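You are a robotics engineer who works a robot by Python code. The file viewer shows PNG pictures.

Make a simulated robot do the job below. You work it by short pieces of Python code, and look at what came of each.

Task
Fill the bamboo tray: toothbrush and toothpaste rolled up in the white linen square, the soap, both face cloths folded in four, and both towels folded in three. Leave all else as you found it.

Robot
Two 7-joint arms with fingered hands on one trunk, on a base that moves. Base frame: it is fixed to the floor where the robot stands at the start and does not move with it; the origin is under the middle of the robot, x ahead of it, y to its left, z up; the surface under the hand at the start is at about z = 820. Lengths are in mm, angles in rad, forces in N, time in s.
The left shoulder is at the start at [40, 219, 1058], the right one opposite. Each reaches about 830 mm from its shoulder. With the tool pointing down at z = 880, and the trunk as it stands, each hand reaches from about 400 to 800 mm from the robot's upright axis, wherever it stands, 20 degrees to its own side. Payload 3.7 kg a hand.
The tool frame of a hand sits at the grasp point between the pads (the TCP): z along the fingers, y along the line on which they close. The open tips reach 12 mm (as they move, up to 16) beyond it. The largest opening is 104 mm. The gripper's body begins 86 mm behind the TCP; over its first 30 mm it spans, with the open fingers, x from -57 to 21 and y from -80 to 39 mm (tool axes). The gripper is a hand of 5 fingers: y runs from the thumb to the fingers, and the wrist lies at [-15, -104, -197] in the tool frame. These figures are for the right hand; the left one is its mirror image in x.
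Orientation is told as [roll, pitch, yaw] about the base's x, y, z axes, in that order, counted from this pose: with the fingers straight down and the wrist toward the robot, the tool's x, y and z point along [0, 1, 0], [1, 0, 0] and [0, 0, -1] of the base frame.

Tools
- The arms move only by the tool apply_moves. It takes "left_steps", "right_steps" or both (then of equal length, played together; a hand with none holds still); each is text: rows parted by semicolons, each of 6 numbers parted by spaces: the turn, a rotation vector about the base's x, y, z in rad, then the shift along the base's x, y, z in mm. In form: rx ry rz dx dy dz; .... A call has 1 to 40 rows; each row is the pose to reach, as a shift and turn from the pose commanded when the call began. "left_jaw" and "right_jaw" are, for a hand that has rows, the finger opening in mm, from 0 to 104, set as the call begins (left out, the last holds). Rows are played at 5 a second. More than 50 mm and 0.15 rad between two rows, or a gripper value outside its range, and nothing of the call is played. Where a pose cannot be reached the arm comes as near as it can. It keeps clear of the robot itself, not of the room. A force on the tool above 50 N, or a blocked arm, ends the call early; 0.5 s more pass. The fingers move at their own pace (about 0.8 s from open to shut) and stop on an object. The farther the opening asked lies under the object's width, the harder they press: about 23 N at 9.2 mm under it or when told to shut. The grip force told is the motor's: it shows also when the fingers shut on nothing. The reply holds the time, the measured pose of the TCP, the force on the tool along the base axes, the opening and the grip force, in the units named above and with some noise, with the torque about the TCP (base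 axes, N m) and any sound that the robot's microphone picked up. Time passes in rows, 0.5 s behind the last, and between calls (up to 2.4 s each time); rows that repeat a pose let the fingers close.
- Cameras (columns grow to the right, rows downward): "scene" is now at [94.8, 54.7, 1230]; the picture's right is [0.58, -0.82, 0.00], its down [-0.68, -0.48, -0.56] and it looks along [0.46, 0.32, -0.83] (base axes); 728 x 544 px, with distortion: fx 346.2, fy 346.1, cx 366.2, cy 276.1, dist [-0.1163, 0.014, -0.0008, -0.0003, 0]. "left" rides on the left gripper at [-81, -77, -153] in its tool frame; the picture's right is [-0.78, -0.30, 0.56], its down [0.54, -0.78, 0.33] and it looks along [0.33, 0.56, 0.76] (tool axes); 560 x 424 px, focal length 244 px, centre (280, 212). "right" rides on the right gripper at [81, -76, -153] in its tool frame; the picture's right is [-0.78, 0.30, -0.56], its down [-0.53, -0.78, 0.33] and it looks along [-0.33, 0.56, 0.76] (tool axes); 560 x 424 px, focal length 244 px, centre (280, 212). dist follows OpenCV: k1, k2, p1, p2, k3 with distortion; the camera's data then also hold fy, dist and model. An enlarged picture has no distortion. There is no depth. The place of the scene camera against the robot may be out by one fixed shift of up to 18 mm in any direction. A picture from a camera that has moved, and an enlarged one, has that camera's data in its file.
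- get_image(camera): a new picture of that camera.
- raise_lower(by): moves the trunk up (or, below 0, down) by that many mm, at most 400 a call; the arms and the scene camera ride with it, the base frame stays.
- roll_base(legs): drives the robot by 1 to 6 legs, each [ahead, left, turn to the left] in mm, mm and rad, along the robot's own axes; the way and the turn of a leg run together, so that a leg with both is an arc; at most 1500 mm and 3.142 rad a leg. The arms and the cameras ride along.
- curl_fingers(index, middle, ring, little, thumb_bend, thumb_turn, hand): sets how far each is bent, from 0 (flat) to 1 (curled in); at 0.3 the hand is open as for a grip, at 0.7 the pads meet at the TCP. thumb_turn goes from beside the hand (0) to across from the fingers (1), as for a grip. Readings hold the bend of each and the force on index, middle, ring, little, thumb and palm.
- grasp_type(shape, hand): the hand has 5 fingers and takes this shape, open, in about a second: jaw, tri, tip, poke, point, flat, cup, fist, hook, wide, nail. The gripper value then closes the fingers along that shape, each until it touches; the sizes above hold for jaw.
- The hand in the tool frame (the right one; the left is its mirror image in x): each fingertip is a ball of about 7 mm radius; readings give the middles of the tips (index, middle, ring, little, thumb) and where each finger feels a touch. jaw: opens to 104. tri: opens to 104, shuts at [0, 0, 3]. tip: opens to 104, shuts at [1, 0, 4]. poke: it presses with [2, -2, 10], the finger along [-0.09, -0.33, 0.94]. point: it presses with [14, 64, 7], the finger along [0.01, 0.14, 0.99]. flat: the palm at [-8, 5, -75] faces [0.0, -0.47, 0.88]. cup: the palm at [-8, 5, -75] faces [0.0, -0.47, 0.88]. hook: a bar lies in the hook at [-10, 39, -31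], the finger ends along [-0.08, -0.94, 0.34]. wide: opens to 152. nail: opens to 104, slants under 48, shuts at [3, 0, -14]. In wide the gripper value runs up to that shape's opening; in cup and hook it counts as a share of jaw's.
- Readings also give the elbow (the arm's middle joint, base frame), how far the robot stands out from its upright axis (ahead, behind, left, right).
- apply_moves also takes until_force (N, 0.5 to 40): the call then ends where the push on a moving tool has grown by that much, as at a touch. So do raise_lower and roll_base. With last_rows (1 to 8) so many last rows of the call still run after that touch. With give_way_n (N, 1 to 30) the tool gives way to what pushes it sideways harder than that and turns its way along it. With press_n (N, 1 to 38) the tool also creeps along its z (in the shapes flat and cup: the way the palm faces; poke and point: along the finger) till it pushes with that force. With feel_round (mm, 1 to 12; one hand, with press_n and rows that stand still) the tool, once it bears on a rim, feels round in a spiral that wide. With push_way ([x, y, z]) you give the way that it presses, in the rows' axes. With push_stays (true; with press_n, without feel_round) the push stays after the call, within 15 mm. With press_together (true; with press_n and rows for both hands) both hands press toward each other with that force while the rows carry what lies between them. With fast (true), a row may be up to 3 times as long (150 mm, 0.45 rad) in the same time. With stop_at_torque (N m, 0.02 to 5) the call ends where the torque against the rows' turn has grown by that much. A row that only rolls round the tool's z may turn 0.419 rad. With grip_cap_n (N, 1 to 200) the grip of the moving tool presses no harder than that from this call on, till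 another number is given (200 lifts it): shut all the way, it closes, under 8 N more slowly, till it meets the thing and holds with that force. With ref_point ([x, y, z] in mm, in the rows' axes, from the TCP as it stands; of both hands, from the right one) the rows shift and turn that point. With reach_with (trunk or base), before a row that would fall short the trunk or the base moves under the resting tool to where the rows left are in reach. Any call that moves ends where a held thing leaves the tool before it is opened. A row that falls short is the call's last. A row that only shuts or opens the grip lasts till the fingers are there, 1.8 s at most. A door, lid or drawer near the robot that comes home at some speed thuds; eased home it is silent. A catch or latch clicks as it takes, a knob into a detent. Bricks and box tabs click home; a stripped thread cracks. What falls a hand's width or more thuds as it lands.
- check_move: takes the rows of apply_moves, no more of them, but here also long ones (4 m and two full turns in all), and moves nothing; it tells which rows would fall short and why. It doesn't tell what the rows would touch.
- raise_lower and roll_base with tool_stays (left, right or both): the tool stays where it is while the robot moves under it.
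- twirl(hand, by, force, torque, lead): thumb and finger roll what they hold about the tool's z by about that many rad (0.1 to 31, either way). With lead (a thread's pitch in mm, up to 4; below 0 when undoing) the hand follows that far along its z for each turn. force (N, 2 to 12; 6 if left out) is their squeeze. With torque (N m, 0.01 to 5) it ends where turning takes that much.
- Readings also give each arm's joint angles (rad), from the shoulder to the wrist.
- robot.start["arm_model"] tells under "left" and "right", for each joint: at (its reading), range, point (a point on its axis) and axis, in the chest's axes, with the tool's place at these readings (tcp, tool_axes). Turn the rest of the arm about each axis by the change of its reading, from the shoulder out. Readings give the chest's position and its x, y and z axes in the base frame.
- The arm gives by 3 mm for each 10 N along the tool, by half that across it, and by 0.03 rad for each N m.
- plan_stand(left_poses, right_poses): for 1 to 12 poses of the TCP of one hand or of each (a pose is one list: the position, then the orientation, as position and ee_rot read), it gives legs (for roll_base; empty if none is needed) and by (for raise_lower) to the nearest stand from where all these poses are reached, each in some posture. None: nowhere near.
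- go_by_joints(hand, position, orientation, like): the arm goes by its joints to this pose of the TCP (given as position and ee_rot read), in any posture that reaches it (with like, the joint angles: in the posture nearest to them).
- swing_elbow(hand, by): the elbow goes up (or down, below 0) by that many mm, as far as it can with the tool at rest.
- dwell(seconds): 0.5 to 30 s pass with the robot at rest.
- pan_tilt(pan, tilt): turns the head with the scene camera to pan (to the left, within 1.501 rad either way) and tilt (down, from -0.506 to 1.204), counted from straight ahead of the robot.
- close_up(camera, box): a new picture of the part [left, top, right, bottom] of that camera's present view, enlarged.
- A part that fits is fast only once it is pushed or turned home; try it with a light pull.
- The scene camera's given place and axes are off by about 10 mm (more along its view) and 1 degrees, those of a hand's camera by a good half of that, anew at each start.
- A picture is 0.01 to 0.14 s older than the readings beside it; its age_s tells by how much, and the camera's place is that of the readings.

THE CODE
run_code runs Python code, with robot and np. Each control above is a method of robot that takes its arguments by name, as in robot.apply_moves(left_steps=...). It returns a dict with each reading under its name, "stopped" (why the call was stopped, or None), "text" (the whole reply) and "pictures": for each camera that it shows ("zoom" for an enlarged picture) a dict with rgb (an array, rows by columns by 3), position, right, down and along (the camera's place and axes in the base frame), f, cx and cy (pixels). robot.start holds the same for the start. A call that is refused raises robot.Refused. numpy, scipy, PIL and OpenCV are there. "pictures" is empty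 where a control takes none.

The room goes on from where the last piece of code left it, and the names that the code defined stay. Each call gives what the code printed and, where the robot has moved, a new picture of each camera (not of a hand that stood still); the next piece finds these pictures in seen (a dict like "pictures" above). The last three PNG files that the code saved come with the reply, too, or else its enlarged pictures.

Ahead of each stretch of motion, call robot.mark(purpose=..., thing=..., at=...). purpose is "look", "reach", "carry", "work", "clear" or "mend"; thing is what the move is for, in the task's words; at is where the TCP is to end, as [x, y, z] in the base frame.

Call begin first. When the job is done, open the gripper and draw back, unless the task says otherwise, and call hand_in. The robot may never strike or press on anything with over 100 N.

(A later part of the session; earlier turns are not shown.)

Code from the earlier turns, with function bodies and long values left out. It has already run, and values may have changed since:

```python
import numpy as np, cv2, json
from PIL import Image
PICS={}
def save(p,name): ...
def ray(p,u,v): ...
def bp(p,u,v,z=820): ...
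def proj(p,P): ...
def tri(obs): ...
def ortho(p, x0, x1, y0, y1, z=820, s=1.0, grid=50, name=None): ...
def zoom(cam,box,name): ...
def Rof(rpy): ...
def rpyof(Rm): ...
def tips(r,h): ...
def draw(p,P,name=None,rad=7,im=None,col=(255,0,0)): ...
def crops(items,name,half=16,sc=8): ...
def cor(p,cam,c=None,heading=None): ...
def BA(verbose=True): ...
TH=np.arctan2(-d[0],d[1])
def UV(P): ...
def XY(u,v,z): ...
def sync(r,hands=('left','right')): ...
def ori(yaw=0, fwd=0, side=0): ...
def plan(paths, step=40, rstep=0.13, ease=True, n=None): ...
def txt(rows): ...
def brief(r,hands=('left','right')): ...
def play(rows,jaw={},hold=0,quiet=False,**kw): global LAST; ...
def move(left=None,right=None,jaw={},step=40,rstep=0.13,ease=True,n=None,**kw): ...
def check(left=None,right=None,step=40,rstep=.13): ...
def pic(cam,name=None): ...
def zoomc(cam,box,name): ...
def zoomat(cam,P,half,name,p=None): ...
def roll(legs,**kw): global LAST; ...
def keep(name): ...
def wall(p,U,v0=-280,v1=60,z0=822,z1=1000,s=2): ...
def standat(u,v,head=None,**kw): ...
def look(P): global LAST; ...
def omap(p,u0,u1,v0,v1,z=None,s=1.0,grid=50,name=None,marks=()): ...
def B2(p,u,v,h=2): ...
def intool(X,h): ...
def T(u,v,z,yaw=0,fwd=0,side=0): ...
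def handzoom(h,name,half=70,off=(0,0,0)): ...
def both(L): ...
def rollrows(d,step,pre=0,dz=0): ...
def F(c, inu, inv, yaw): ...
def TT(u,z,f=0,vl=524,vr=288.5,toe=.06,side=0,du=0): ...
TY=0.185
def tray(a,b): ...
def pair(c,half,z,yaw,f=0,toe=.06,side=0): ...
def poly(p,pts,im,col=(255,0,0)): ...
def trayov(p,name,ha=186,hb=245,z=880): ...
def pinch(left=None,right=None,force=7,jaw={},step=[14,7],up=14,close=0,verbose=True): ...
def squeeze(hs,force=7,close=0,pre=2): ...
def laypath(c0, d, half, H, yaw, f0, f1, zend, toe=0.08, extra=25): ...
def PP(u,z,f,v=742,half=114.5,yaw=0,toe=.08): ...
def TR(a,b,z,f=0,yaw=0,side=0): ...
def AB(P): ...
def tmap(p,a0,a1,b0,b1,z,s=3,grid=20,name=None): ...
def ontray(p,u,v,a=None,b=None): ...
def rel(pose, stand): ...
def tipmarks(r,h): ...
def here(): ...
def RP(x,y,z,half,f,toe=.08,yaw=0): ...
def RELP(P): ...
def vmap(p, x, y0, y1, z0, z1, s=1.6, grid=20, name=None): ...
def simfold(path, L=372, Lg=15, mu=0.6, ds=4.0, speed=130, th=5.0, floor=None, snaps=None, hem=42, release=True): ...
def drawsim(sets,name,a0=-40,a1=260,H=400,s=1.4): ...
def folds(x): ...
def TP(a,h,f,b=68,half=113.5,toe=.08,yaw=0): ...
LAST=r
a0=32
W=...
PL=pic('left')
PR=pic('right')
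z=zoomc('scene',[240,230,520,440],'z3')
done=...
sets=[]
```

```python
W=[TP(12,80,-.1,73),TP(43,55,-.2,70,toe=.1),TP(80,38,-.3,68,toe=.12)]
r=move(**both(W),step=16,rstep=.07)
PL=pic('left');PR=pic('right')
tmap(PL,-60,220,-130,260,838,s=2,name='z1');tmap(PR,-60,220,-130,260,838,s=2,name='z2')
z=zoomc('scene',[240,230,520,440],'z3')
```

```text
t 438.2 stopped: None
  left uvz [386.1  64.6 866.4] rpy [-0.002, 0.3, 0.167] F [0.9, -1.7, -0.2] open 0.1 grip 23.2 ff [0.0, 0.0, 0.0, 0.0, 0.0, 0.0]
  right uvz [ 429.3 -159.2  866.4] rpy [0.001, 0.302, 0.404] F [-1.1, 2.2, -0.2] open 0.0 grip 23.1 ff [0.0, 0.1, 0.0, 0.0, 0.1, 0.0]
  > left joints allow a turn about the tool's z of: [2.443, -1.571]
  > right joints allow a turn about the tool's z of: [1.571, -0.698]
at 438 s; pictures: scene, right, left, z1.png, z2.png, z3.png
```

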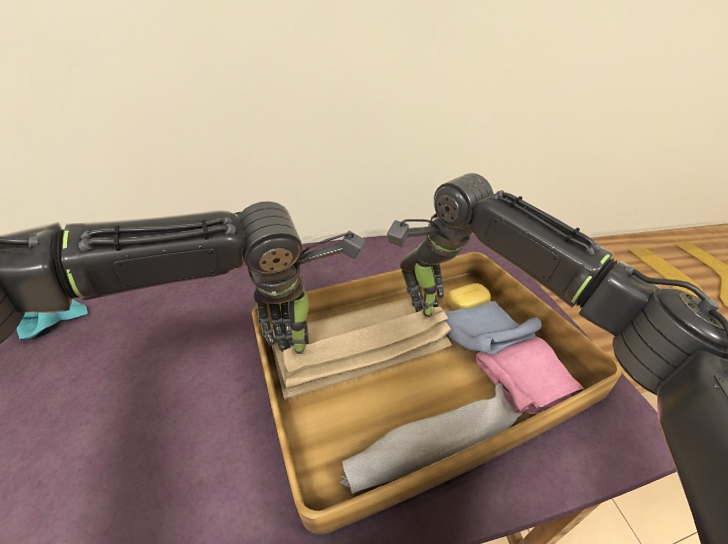

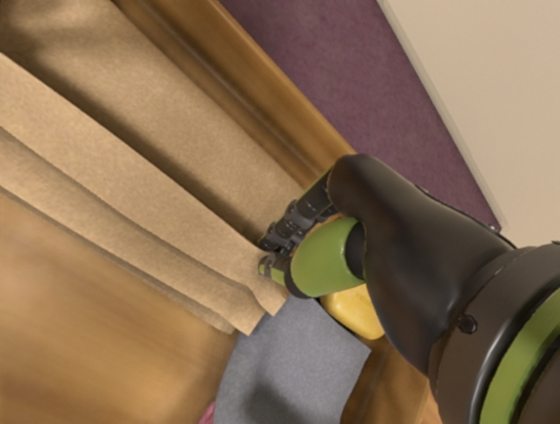

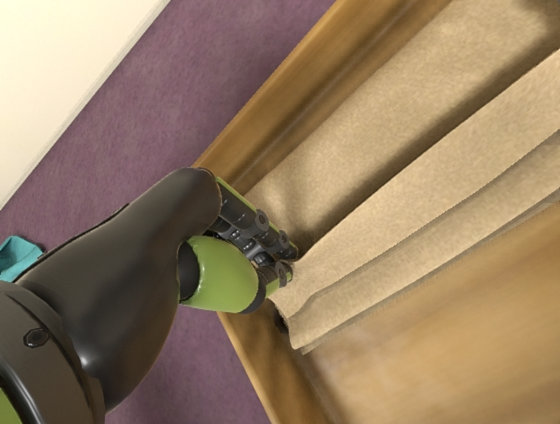

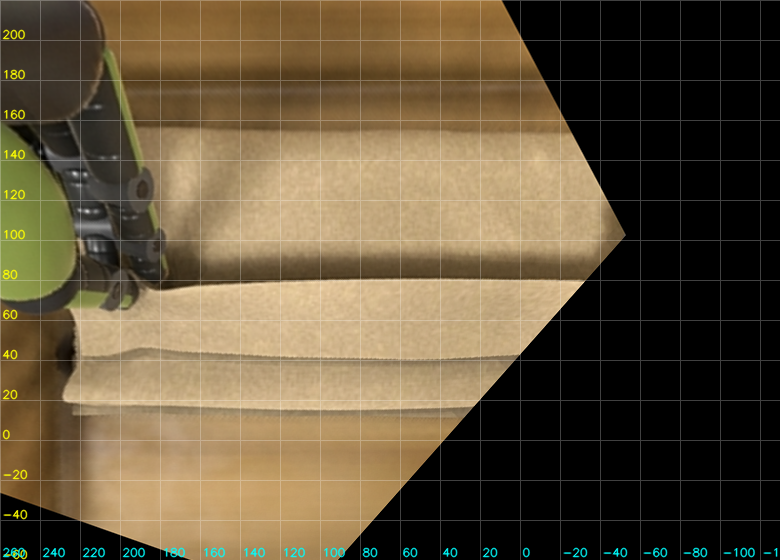

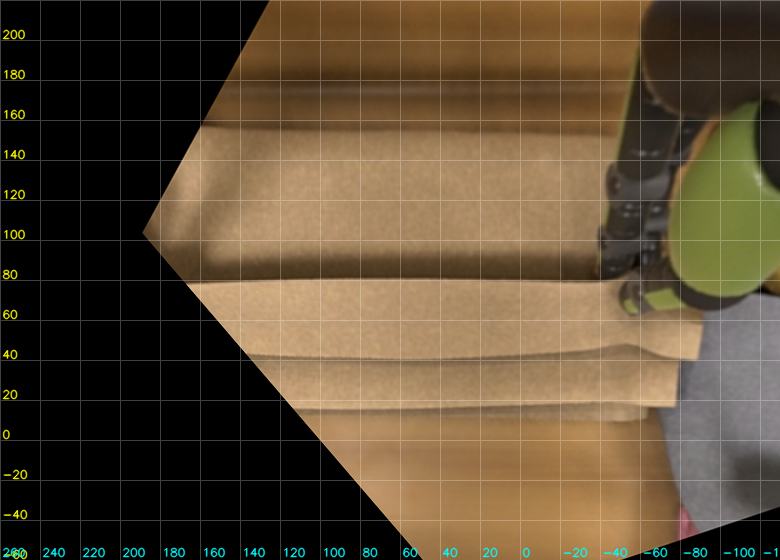

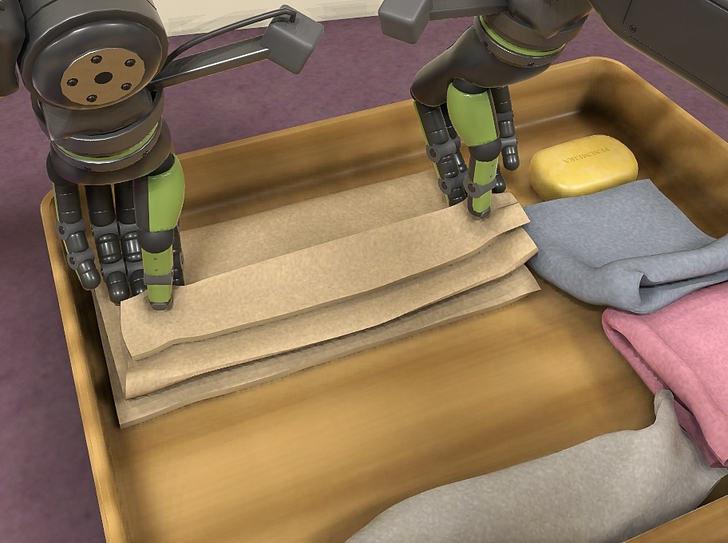

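```python
r=move(**both([TP(96,36,-.3,68,toe=.12)]),step=10,quiet=True)
robot.mark(purpose='clear',thing='tan towel',at=list(map(float,TP(80,170,0)['right'][0])))
r=move(left=[(None,None)],right=[(None,None)],hold=1,jaw={'left':30,'right':30},quiet=True)
r=move(**both([TP(102,70,-.25,68,115,.12),TP(100,125,-.1,68,122,.1),TP(60,185,0,75,150,.1,-.15)]),step=[15,28,35])
z=zoomc('scene',[240,230,520,440],'z1')
tmap(pic('left'),-60,220,-130,260,840,s=2,name='z2');tmap(pic('right'),-60,220,-130,260,840,s=2,name='z3')
```

```text
t 443.0 stopped: None
  left uvz [ 382.1  106.4 1011.3] rpy [0.0, -0.004, 0.04] F [-0.8, 0.9, 0.1] open 31.7 grip 0.1 ff [0.0, 0.0, 0.0, 0.0, 0.0, 0.1]
  right uvz [ 391.8 -194.6 1013.2] rpy [0.0, 0.002, 0.235] F [0.1, 0.2, 0.4] open 31.2 grip 0.1 ff [0.0, 0.1, 0.1, 0.0, 0.0, 0.0]
  > left joints allow a turn about the tool's z of: [2.618, -2.094]
  > right joints allow a turn about the tool's z of: [2.094, -1.571]
at 443 s; pictures: scene, right, left, z1.png, z2.png, z3.png
```

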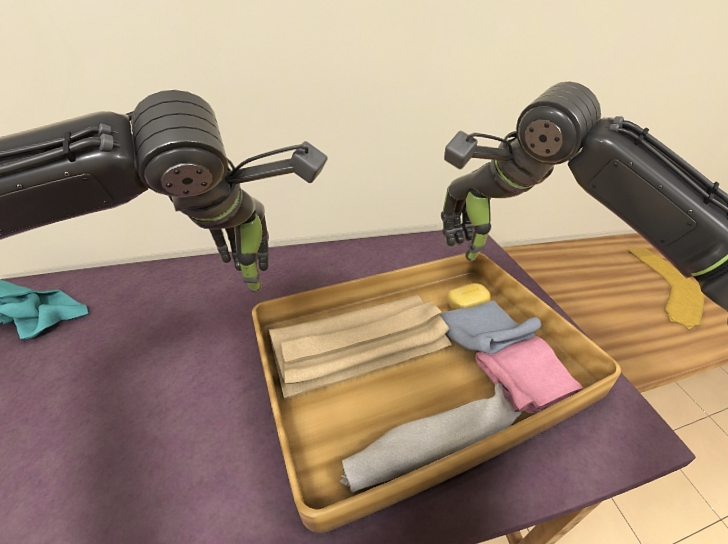

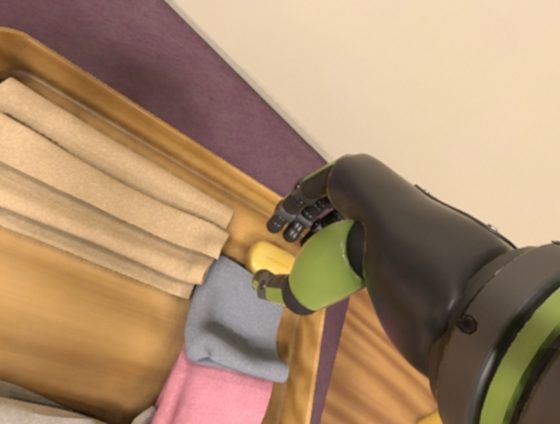

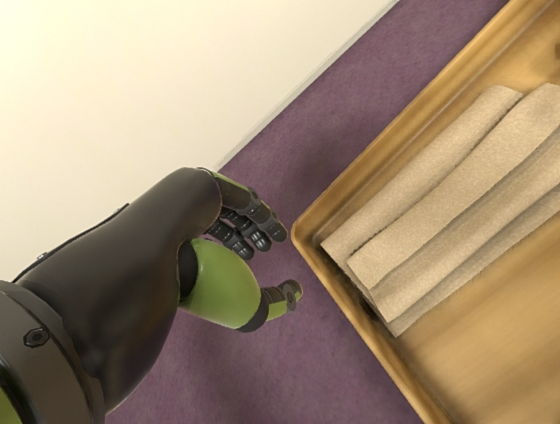

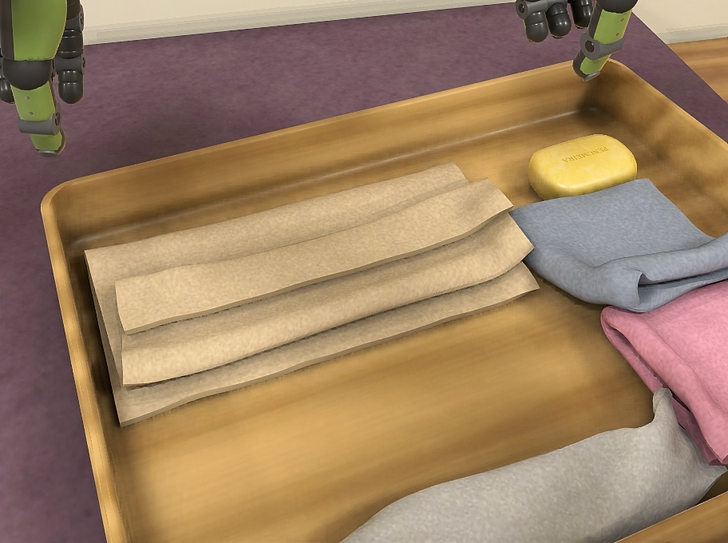

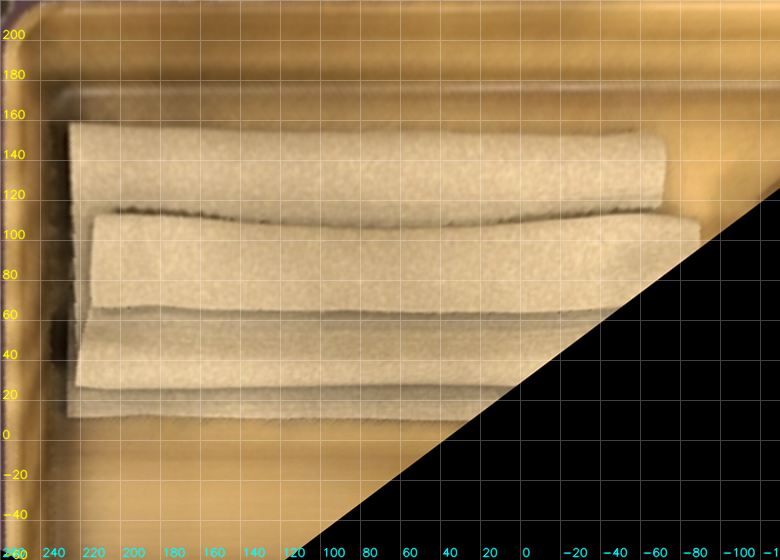

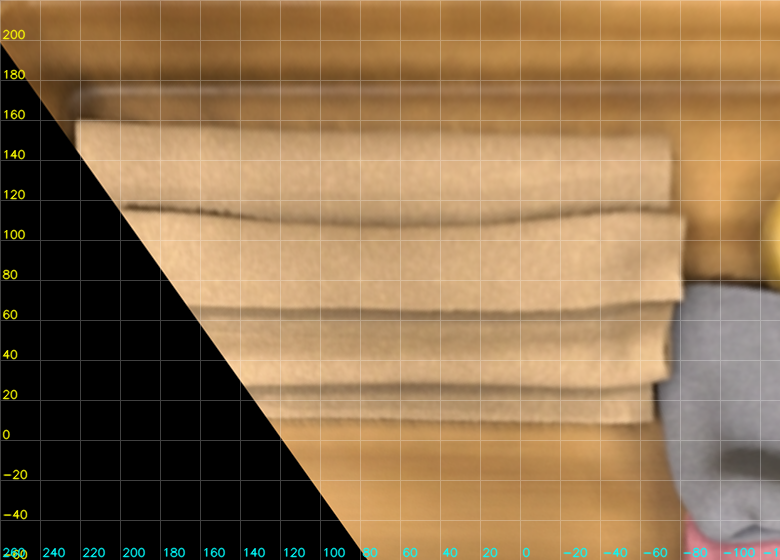

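```python
zs1=zoomc('scene',[262,315,372,405],'z1');zs2=zoomc('scene',[380,285,470,355],'z2');zl=zoomc('left',[305,215,465,345],'z3')
```

```text
at 443 s; pictures: z1.png, z2.png, z3.png
```

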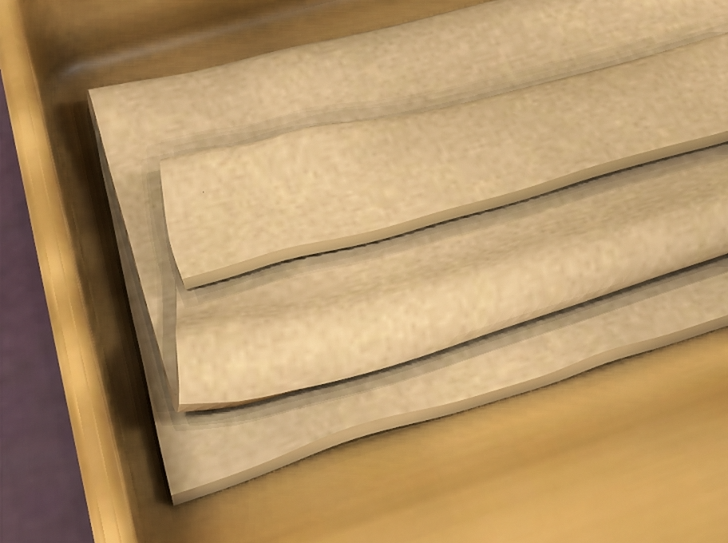

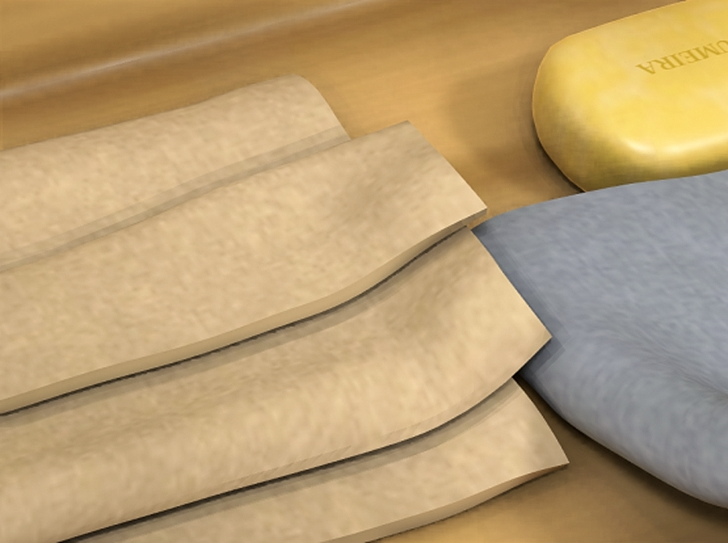

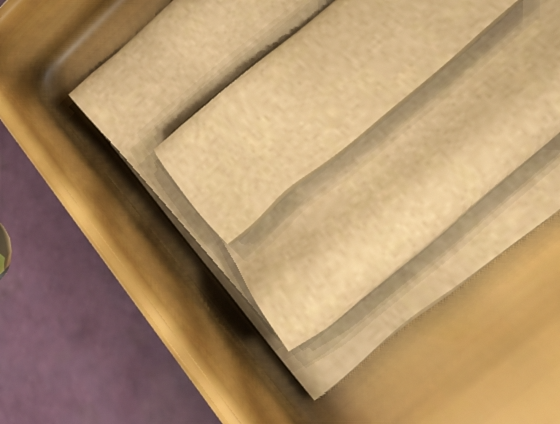

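```python
zr=zoomc('right',[130,180,270,300],'z1')
for nm,s,l in [('hem corner L',(185,279),(228,243)),('hem crease L',(160,162),(156,150)),('near crease L',(179,405),(289,350)),('free L',(171,495),(314,399)),('far crease L',(89,90),(69,95))]:
    X,res=tri([(zs1,*s),(zl,*l)]);print(nm,AB(X),np.round(res,1))
```

```text
hem corner L [ 64.4 211.5 849.7] [0.9 0.9]
hem crease L [107.6 209.3 852.1] [0.3 0.3]
near crease L [ 26.7 220.5 846.2] [0.5 0.5]
free L [ 12.5 227.5 830.9] [0.5 0.5]
far crease L [156.8 223.9 841.8] [0.9 0.9]
at 443 s; pictures: z1.png
```

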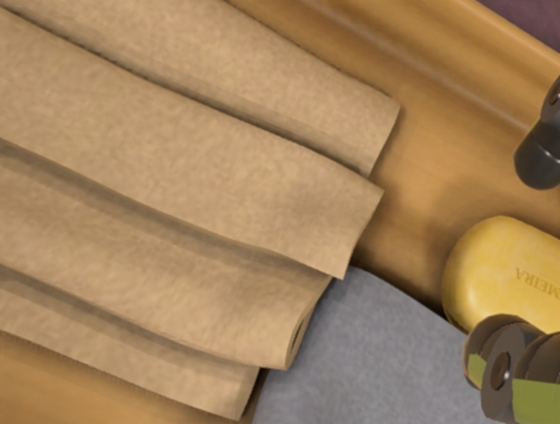

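```python
for nm,s,l in [('hem corner R',(487,209),(345,279)),('hem crease R',(408,121),(383,193)),('near crease R',(550,337),(288,368)),('free R',(569,463),(238,419))]:
    X,res=tri([(zs2,*s),(zr,*l)]);print(nm,AB(X),np.round(res,1))
print(LAST['left_fingertips'],LAST['right_fingertips'])
def FT(a,z,f,b=62,half=113.5,toe=.1,dzr=2):
    # pair of poses with the index/middle tips' centres at (a, z)
    out=pair(tray(a,b),half,z,TY,f,toe)
    for h in out:
        t=np.array(LAST[h+'_fingertips'])[:2].mean(0)*[0,1,1];P,Rm=out[h];out[h]=(P-Rm@t+[0,0,dzr if h=='right' else 0],Rm)
    return out
W=[FT(42,900,-.15),FT(50,862,-.18),FT(55,851,-.18),FT(82,851,-.18)]
check(**both(W+[FT(125,856,-.15),FT(140,885,-.1)]),step=20)
print([AB(w['left'][0]) for w in W])
```

```text
hem corner R [ 65.1 -76.2 859.6] [0.6 0.6]
hem crease R [104.1 -78.  856.5] [0.4 0.4]
near crease R [ 30.1 -72.1 850.6] [0.4 0.4]
free R [ 11.7 -68.3 829. ] [0.1 0.1]
[[-6.2, 22.3, 3.4], [11.4, 21.3, 3.5], [27.9, 22.4, 0.0], [42.7, 24.1, -11.8], [0.0, -22.7, 2.6]] [[5.6, 21.6, 4.3], [-11.2, 23.5, 3.3], [-28.0, 22.6, 0.5], [-43.0, 25.7, -11.3], [0.9, -22.8, 3.3]]
16 rows: every row is in reach
left fingertips at the last pose, as now bent (base frame): [[439.0, 107.0, 883.0], [436.0, 124.0, 883.0], [433.0, 141.0, 887.0], [433.0, 156.0, 899.0], [394.0, 105.0, 889.0]]
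right fingertips at the last pose, as now bent (base frame): [[500.0, -99.0, 888.0], [507.0, -115.0, 889.0], [513.0, -131.0, 892.0], [523.0, -143.0, 903.0], [461.0, -122.0, 893.0]]
[array([ 21.1, 177.6, 906.7]), array([ 29.3, 177.6, 869.3]), array([ 34.3, 177.6, 858.3]), array([ 61.3, 177.6, 858.3])]
at 443 s; pictures: scene
```

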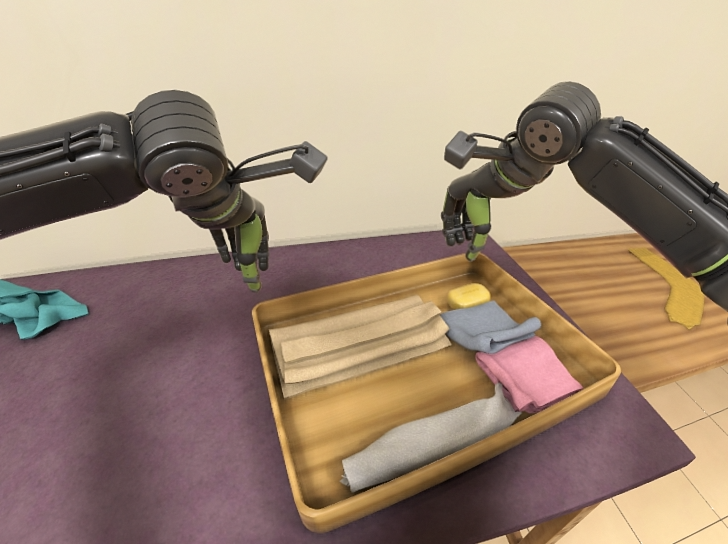

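```python
def FT(a,z,f,b=62,half=113.5,toe=.1,dzr=3,t=np.array([0,10,4.])):
    out=pair(tray(a,b),half,z,TY,f,toe)
    for h in out:
        P,Rm=out[h];out[h]=(P-Rm@t+[0,0,dzr if h=='right' else 0],Rm)
    return out
robot.mark(purpose='work',thing='tan towel (turn its hem open)',at=list(map(float,FT(130,870,-.15)['right'][0])))
W=[FT(45,905,-.15),FT(50,863,-.18),FT(55,850.5,-.18),FT(84,850.5,-.18)]
r=move(**both(W),jaw={'left':6,'right':6},step=[32,18,8,9])
for h in('left','right'): print([AB(t) for t in tips(r,h)[[0,1,4]]])
z=zoomc('scene',[250,250,480,422],'z1');handzoom('left','z2',110,(0,-30,-10));handzoom('right','z3',110,(0,30,-10))
```

```text
t 446.0 stopped: None
  left uvz [382.3  55.8 855.1] rpy [-0.002, 0.184, 0.185] F [-0.8, -0.3, -0.2] open 5.7 grip 0.2 ff [0.1, 0.0, 0.1, 0.0, 0.1, 0.1]
  right uvz [ 426.  -166.9  859.9] rpy [0.0, 0.183, 0.387] F [1.1, -0.7, 0.8] open 5.1 grip 0.1 ff [0.1, 0.0, 0.0, 0.0, 0.0, 0.0]
  > left joints allow a turn about the tool's z of: [2.793, -1.92]
  > right joints allow a turn about the tool's z of: [1.92, -1.047]
[array([ 82.5, 168.8, 849.6]), array([ 84.3, 186.2, 848.7]), array([ 62.9, 178.2, 854.2])]
[array([ 84. , -43.7, 853.6]), array([ 86.3, -61.1, 854. ]), array([ 64.2, -51.8, 859.3])]
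at 446 s; pictures: scene, right, left, z1.png, z2.png, z3.png
```

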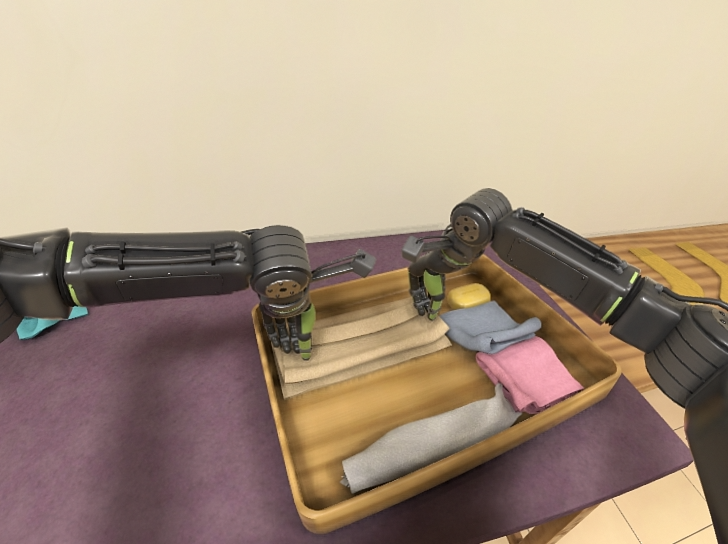

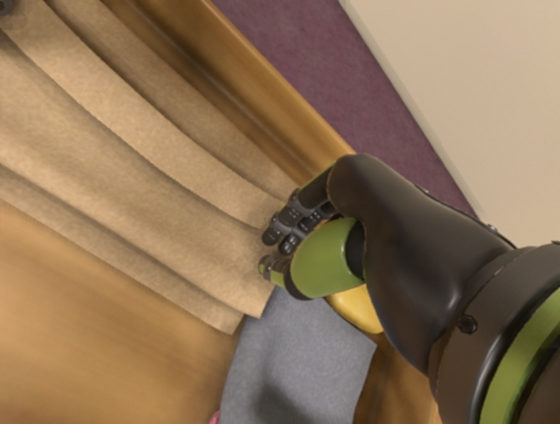

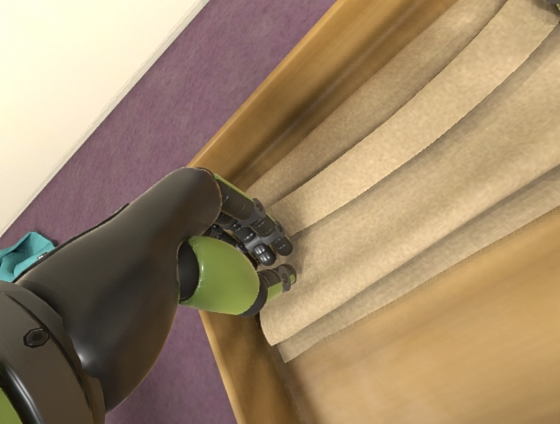

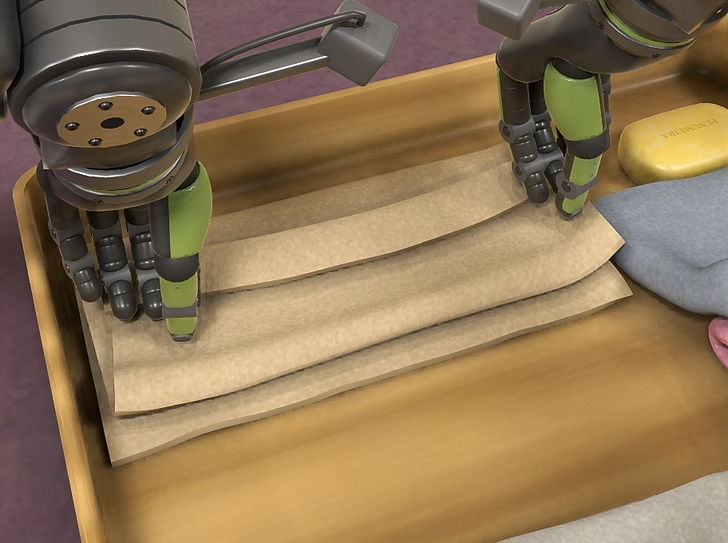

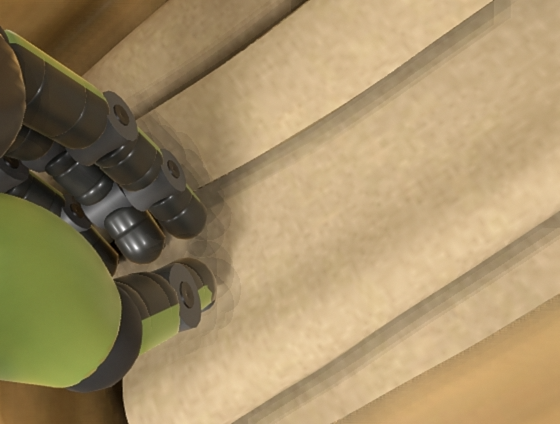

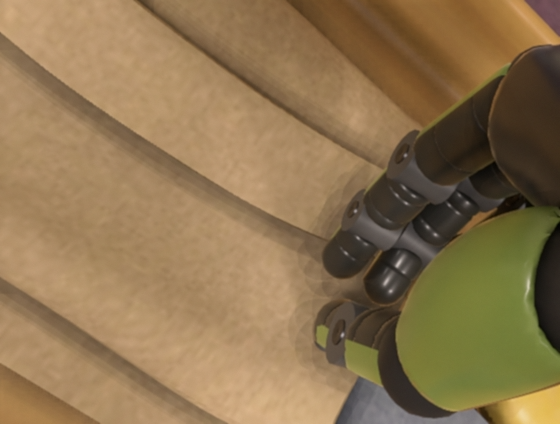

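```python
W=[FT(110,851.5,-.13,dzr=2),FT(133,854,-.06,dzr=1),FT(146,861,0,dzr=0)]
r=move(**both(W),step=10,rstep=.05)
z=zoomc('scene',[250,250,480,422],'z1');handzoom('left','z2',130,(0,-50,-10));handzoom('right','z3',130,(0,50,-10))
```

```text
t 447.9 stopped: None
  left uvz [442.1  68.9 864.3] rpy [0.004, 0.005, 0.187] F [-0.1, 0.1, -0.6] open 5.7 grip 0.0 ff [0.0, 0.0, 0.1, 0.1, 0.0, 0.0]
  right uvz [ 486.7 -155.3  865.8] rpy [0.0, 0.0, 0.391] F [-0.5, -0.6, 0.3] open 5.1 grip 0.1 ff [0.0, 0.0, 0.0, 0.1, 0.1, 0.0]
  > left joints allow a turn about the tool's z of: [2.443, -1.745]
  > right joints allow a turn about the tool's z of: [1.571, -0.698]
at 448 s; pictures: scene, right, left, z1.png, z2.png, z3.png
```

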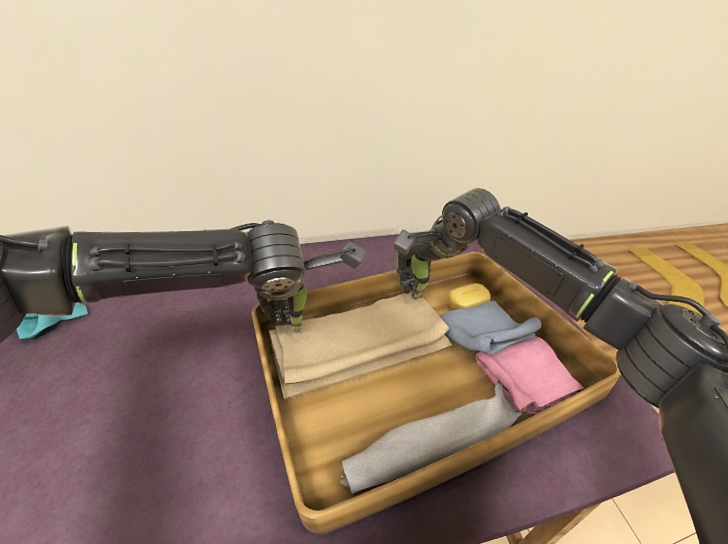

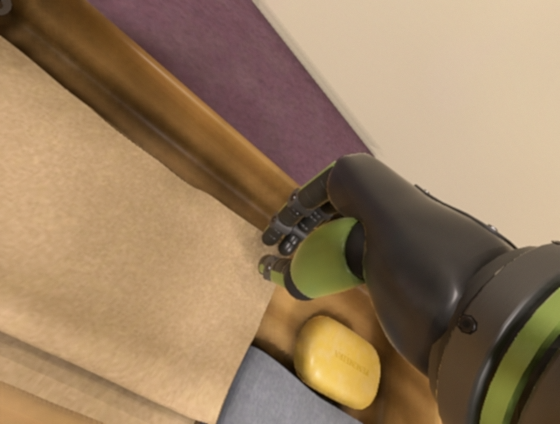

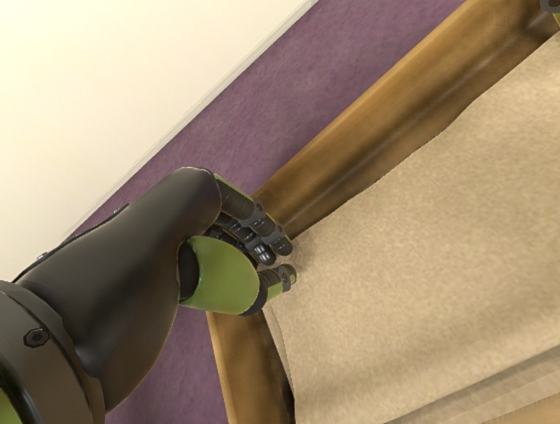

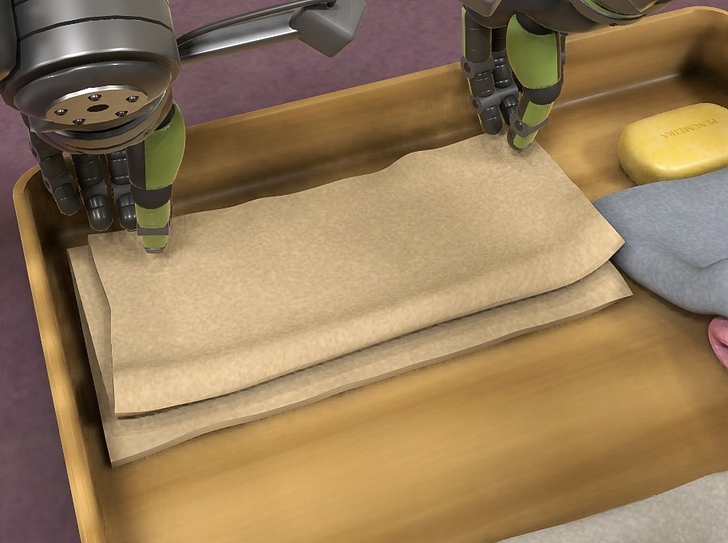

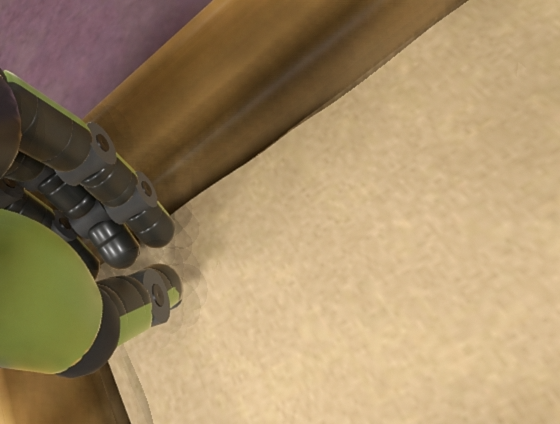

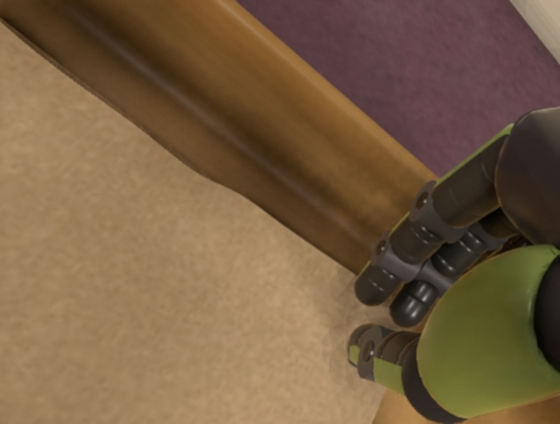

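```python
robot.mark(purpose='clear',thing='tan towel',at=list(map(float,RP(480,0,1030,190,0)['right'][0])))
r=move(**both([FT(143,905,0,dzr=0),RP(540,0,990,150,0,.08,.2),RP(480,0,1030,190,0.05,.1)]),jaw={'left':20,'right':20},step=[20,40,40])
z=zoomc('scene',[250,250,480,422],'z1')
tmap(z,-130,200,-130,260,845,s=2,name='z2')
PICS['teal2s']=zoomc('scene',[0,255,120,345],'z3')
```

```text
t 450.3 stopped: None
  left uvz [ 362.2  161.8 1029.6] rpy [0.003, -0.053, -0.198] F [0.3, -0.6, -0.7] open 19.3 grip 0.1 ff [0.0, 0.0, 0.1, 0.0, 0.0, 0.1]
  right uvz [ 289.6 -211.3 1030.6] rpy [-0.003, -0.05, 0.003] F [-0.1, -0.2, -0.9] open 19.0 grip 0.0 ff [0.1, 0.0, 0.0, 0.0, 0.1, 0.0]
  > left joints allow a turn about the tool's z of: [2.967, -2.618]
  > right joints allow a turn about the tool's z of: [2.618, -2.793]
at 450 s; pictures: scene, right, left, z1.png, z2.png, z3.png
```

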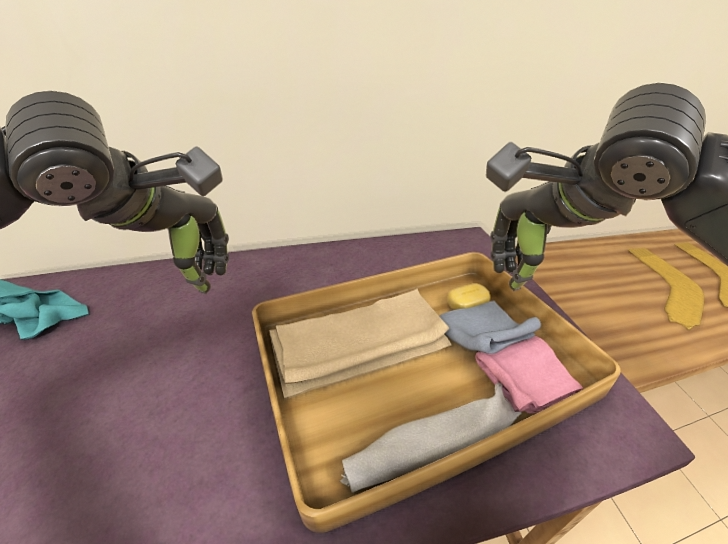

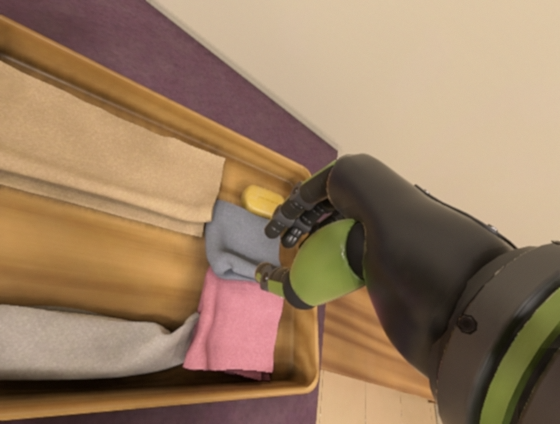

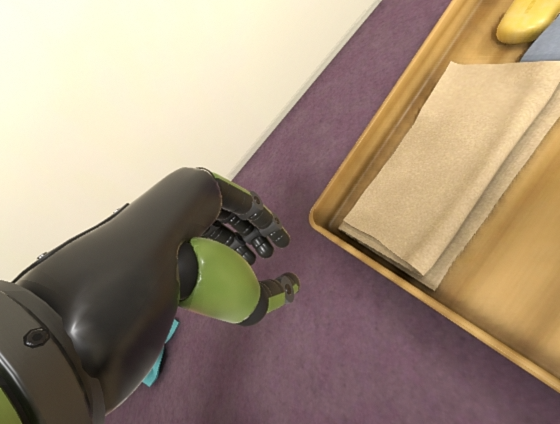

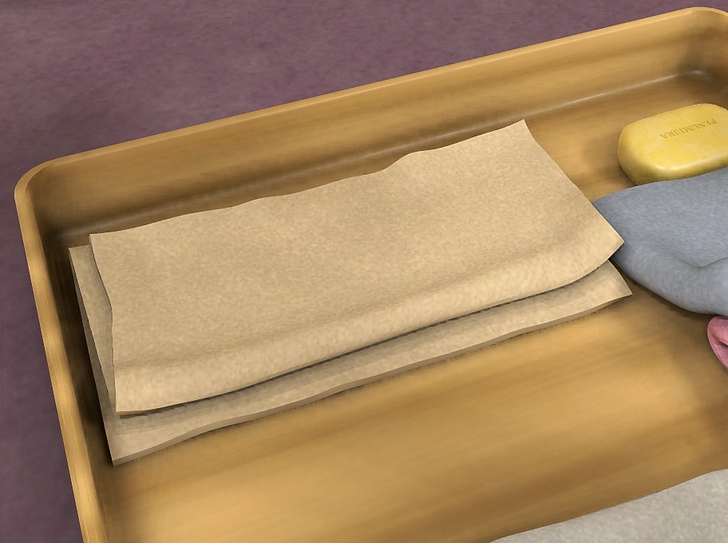

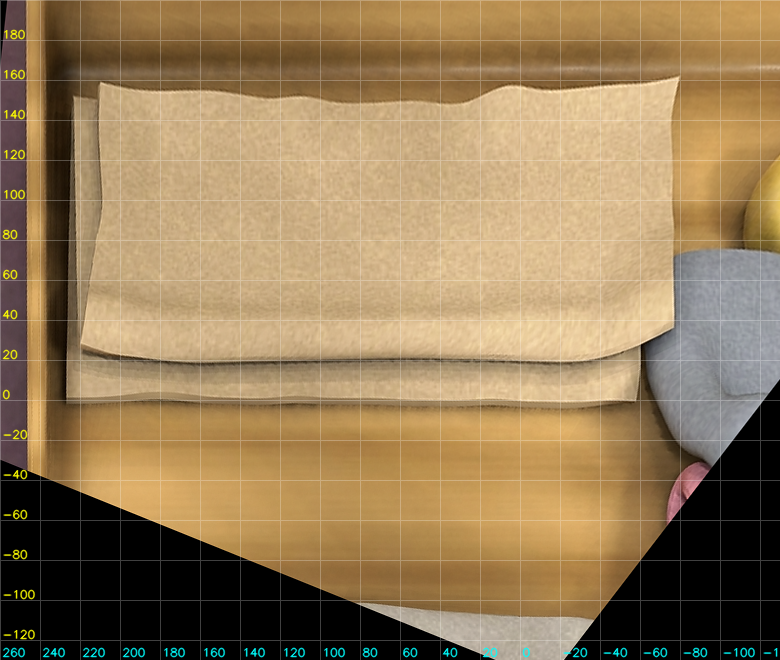

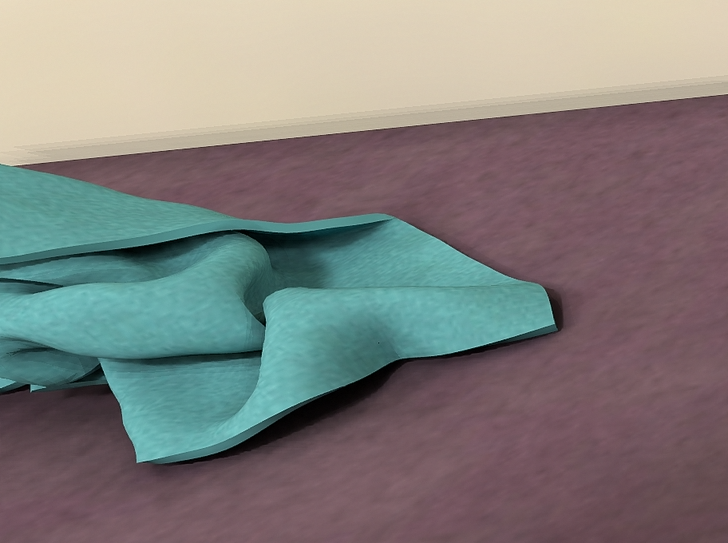

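```python
robot.mark(purpose='reach',thing='teal towel',at=list(map(float,XY(560,640,870))))
r=standat(-45,660,TH)
brief(r)
PICS['teal3s']=zoomat('scene',XY(640,660,850),85,'z1')
PICS['teal3l']=zoomat('left',XY(640,660,850),120,'z2')
PICS['teal3r']=zoomat('right',XY(640,660,850),120,'z3')
```

```text
base [-109.2, 655.0, 0.095] None
stand uv [-42.7 662.7] -0.005814871694916235
t 454.2 stopped: None
  left uvz [ 437.7  848.7 1031.2] rpy [0.0, -0.049, -0.009] F [-0.8, -0.6, 0.1] open 19.3 grip 0.1 ff [0.0, 0.0, 0.1, 0.0, 0.0, 0.0]
  right uvz [ 435.3  469.5 1031.3] rpy [-0.003, -0.049, 0.193] F [-0.6, 0.0, 0.6] open 19.0 grip 0.0 ff [0.1, 0.0, 0.0, 0.0, 0.0, 0.1]
at 454 s; pictures: scene, right, left, z1.png, z2.png, z3.png
```

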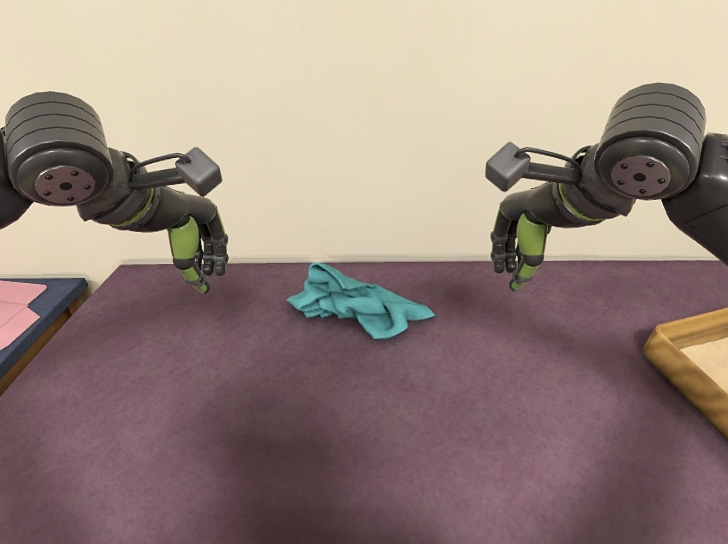

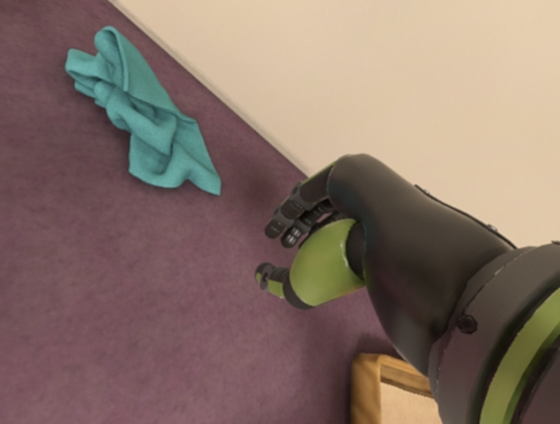

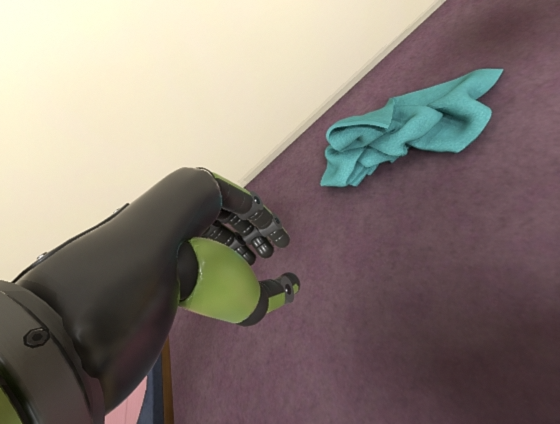

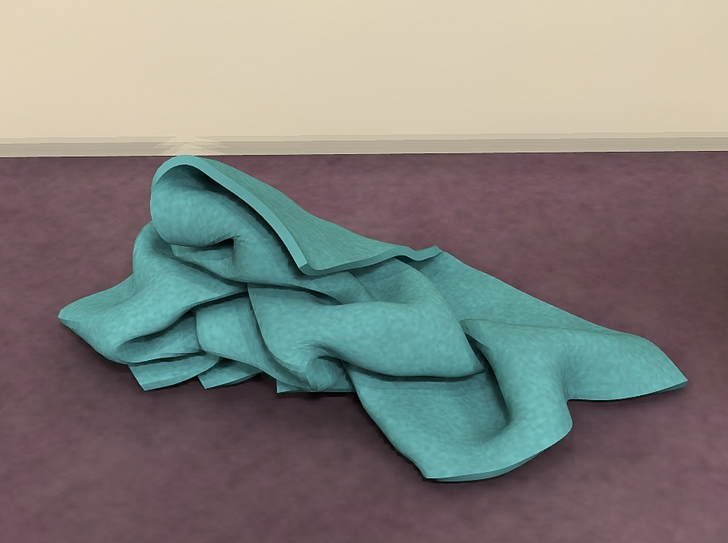

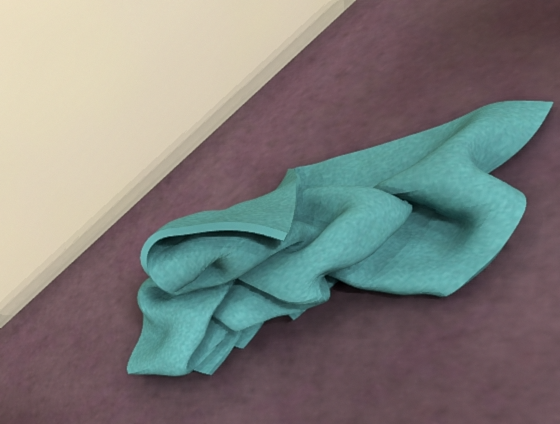

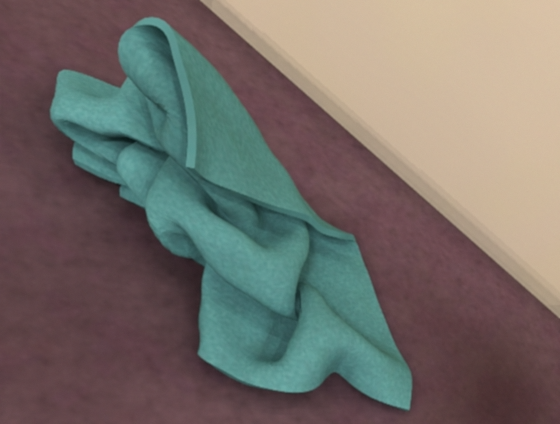

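```python
S=PICS['teal3s'];Lc=PICS['teal3l'];Rc=PICS['teal3r']
pts={'B':[(S,304,268),(Lc,285,237),(Rc,192,166)],
'B-edge kink':[(S,436,250),(Lc,291,170),(Rc,354,238)],
'right tip':[(S,687,382),(Lc,552,102),(Rc,409,409)],
'A':[(S,425,476),(Lc,445,296),(Rc,199,354)],
'loop top':[(S,182,158),(Rc,148,20)],
'left tip':[(S,58,318),(Lc,128,373),(Rc,60,72)],
'z1':[(S,143,388),(Lc,210,374),(Rc,74,163)],
'z2':[(S,204,386),(Lc,243,348),(Rc,121,197)],
'z3':[(S,277,390),(Lc,294,319)]}
for k,o in pts.items():
    X,res=tri(o);print(k,UV(X),np.round(res,1))
p=pic('scene');u,v=proj(p,XY(640,735,860))[0]
zoomc('scene',[280,255,370,325],'z1')
zoomc('scene',[345,275,445,350],'z2')
zoomc('left',[310,110,420,195],'z3')
```

```text
B [579.3 686.8 901.1] [0.2 0.2 0.4]
B-edge kink [685.7 624.7 830.1] [1.5 0.5 1. ]
right tip [591.  513.6 824.8] [0.4 0.9 0.6]
A [529.8 635.3 825.9] [1.3 0.4 1.1]
loop top [609.8 738.1 935.5] [1.2 1.2]
left tip [634.1 809.6 829.4] [0.6 0.6 0.3]
z1 [590.4 763.6 822.6] [1.1 0.4 1. ]
z2 [591.7 735.2 821.7] [1.8 0.7 1.4]
z3 [575.6 701.3 835.1] [0.5 0.5]
at 454 s; pictures: z1.png, z2.png, z3.png
```

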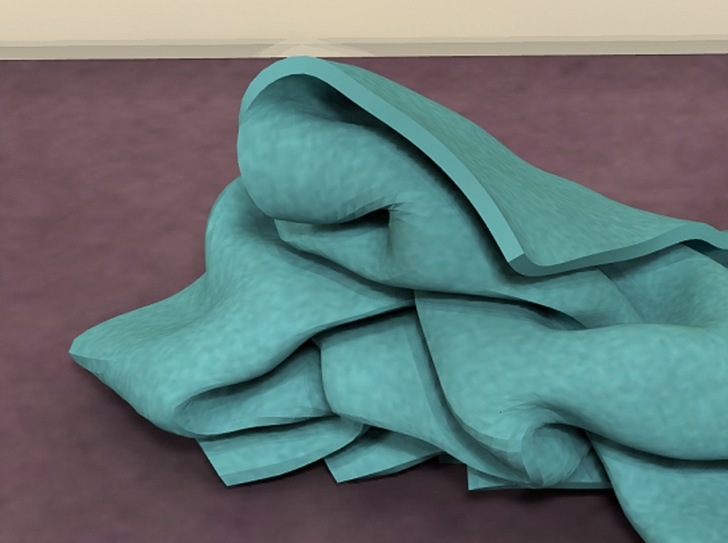

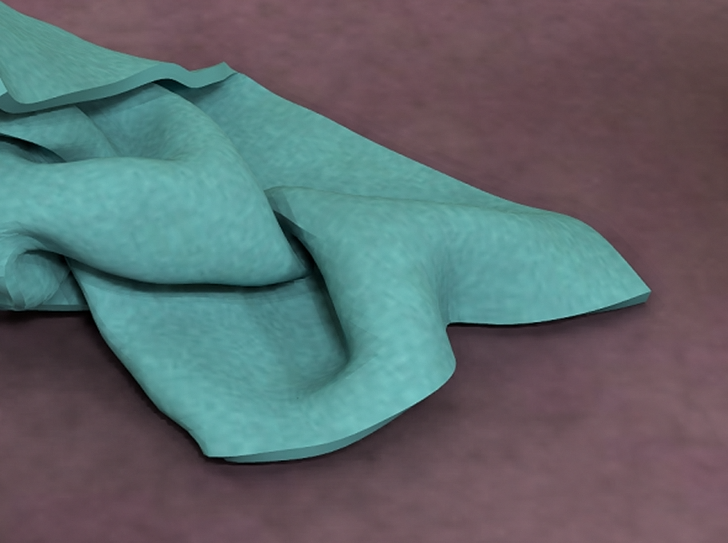

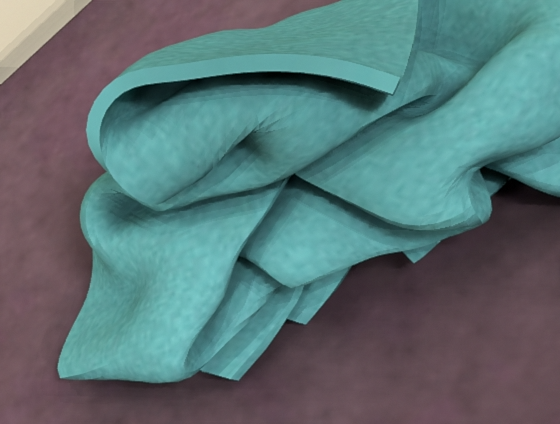

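```python
def heightmap(ps,u0,u1,v0,v1,zs,s=1.5,win=11):
    best=None;sc=[];cols=[]
    for z in zs:
        ims=[omap(p,u0,u1,v0,v1,z=z,s=s,grid=0) for p in ps]
        g=[];
        for im in ims:
            a=cv2.cvtColor(im,cv2.COLOR_RGB2GRAY).astype(np.float32);a=np.log(a+10)
            a=cv2.GaussianBlur(a,(0,0),.9)-cv2.GaussianBlur(a,(0,0),5);g.append(a)
        B_=lambda a:cv2.GaussianBlur(a,(0,0),win/2.5)
        n=[]
        for i in range(len(g)):
            for j in range(i): n.append(B_(g[i]*g[j])/np.sqrt(B_(g[i]**2)*B_(g[j]**2)+1e-9))
        n=np.sort(np.array(n),0);sc.append(n[-1]*.5+n.mean(0)*.5);cols.append(ims[0])
    sc=np.array(sc);sc=np.array([cv2.GaussianBlur(a,(0,0),2) for a in sc]);k=sc.argmax(0)
    col=np.take_along_axis(np.array(cols),k[None,...,None],0)[0]
    return np.array(zs)[k],sc.max(0),col
def showh(Hm,conf,col,u0,u1,v0,v1,s,zlo,zhi,name,thr=.35,up=1.5):
    c=cv2.applyColorMap(np.clip((Hm-zlo)/(zhi-zlo)*255,0,255).astype(np.uint8),cv2.COLORMAP_TURBO)[...,::-1].copy();c[conf<thr]=0
    out=[]
    for im in(c,col):
        im=cv2.resize(np.ascontiguousarray(im),None,fx=up,fy=up);S_=s*up
        for u in range(int(np.ceil(u0/20)*20),u1,20):
            y=int((u1-u)*S_);cv2.line(im,(0,y),(8,y),(255,255,255),1);cv2.putText(im,str(u),(9,y+4),0,.36,(255,255,0),1)
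            for v in range(int(np.ceil(v0/20)*20),v1,20): cv2.circle(im,(int((v1-v)*S_),y),1,(255,255,255),-1)
        for v in range(int(np.ceil(v0/20)*20),v1,20): cv2.putText(im,str(v),(int((v1-v)*S_)-10,im.shape[0]-4),0,.36,(0,255,255),1)
        out.append(im)
    Image.fromarray(np.vstack(out)).save(name+'.png')
S2=zoomc('scene',[280,240,445,363],'z0');L2=zoomc('left',[310,50,515,205],'z0');R2=zoomc('right',[30,20,270,202],'z0')
box=(500,740,490,830)
Hm,conf,col=heightmap([R2,L2,S2],*box,np.arange(818,945,2.))
showh(Hm,conf,col,*box,1.5,820,940,'z1')
```

```text
at 454 s; pictures: z0.png, z1.png
```

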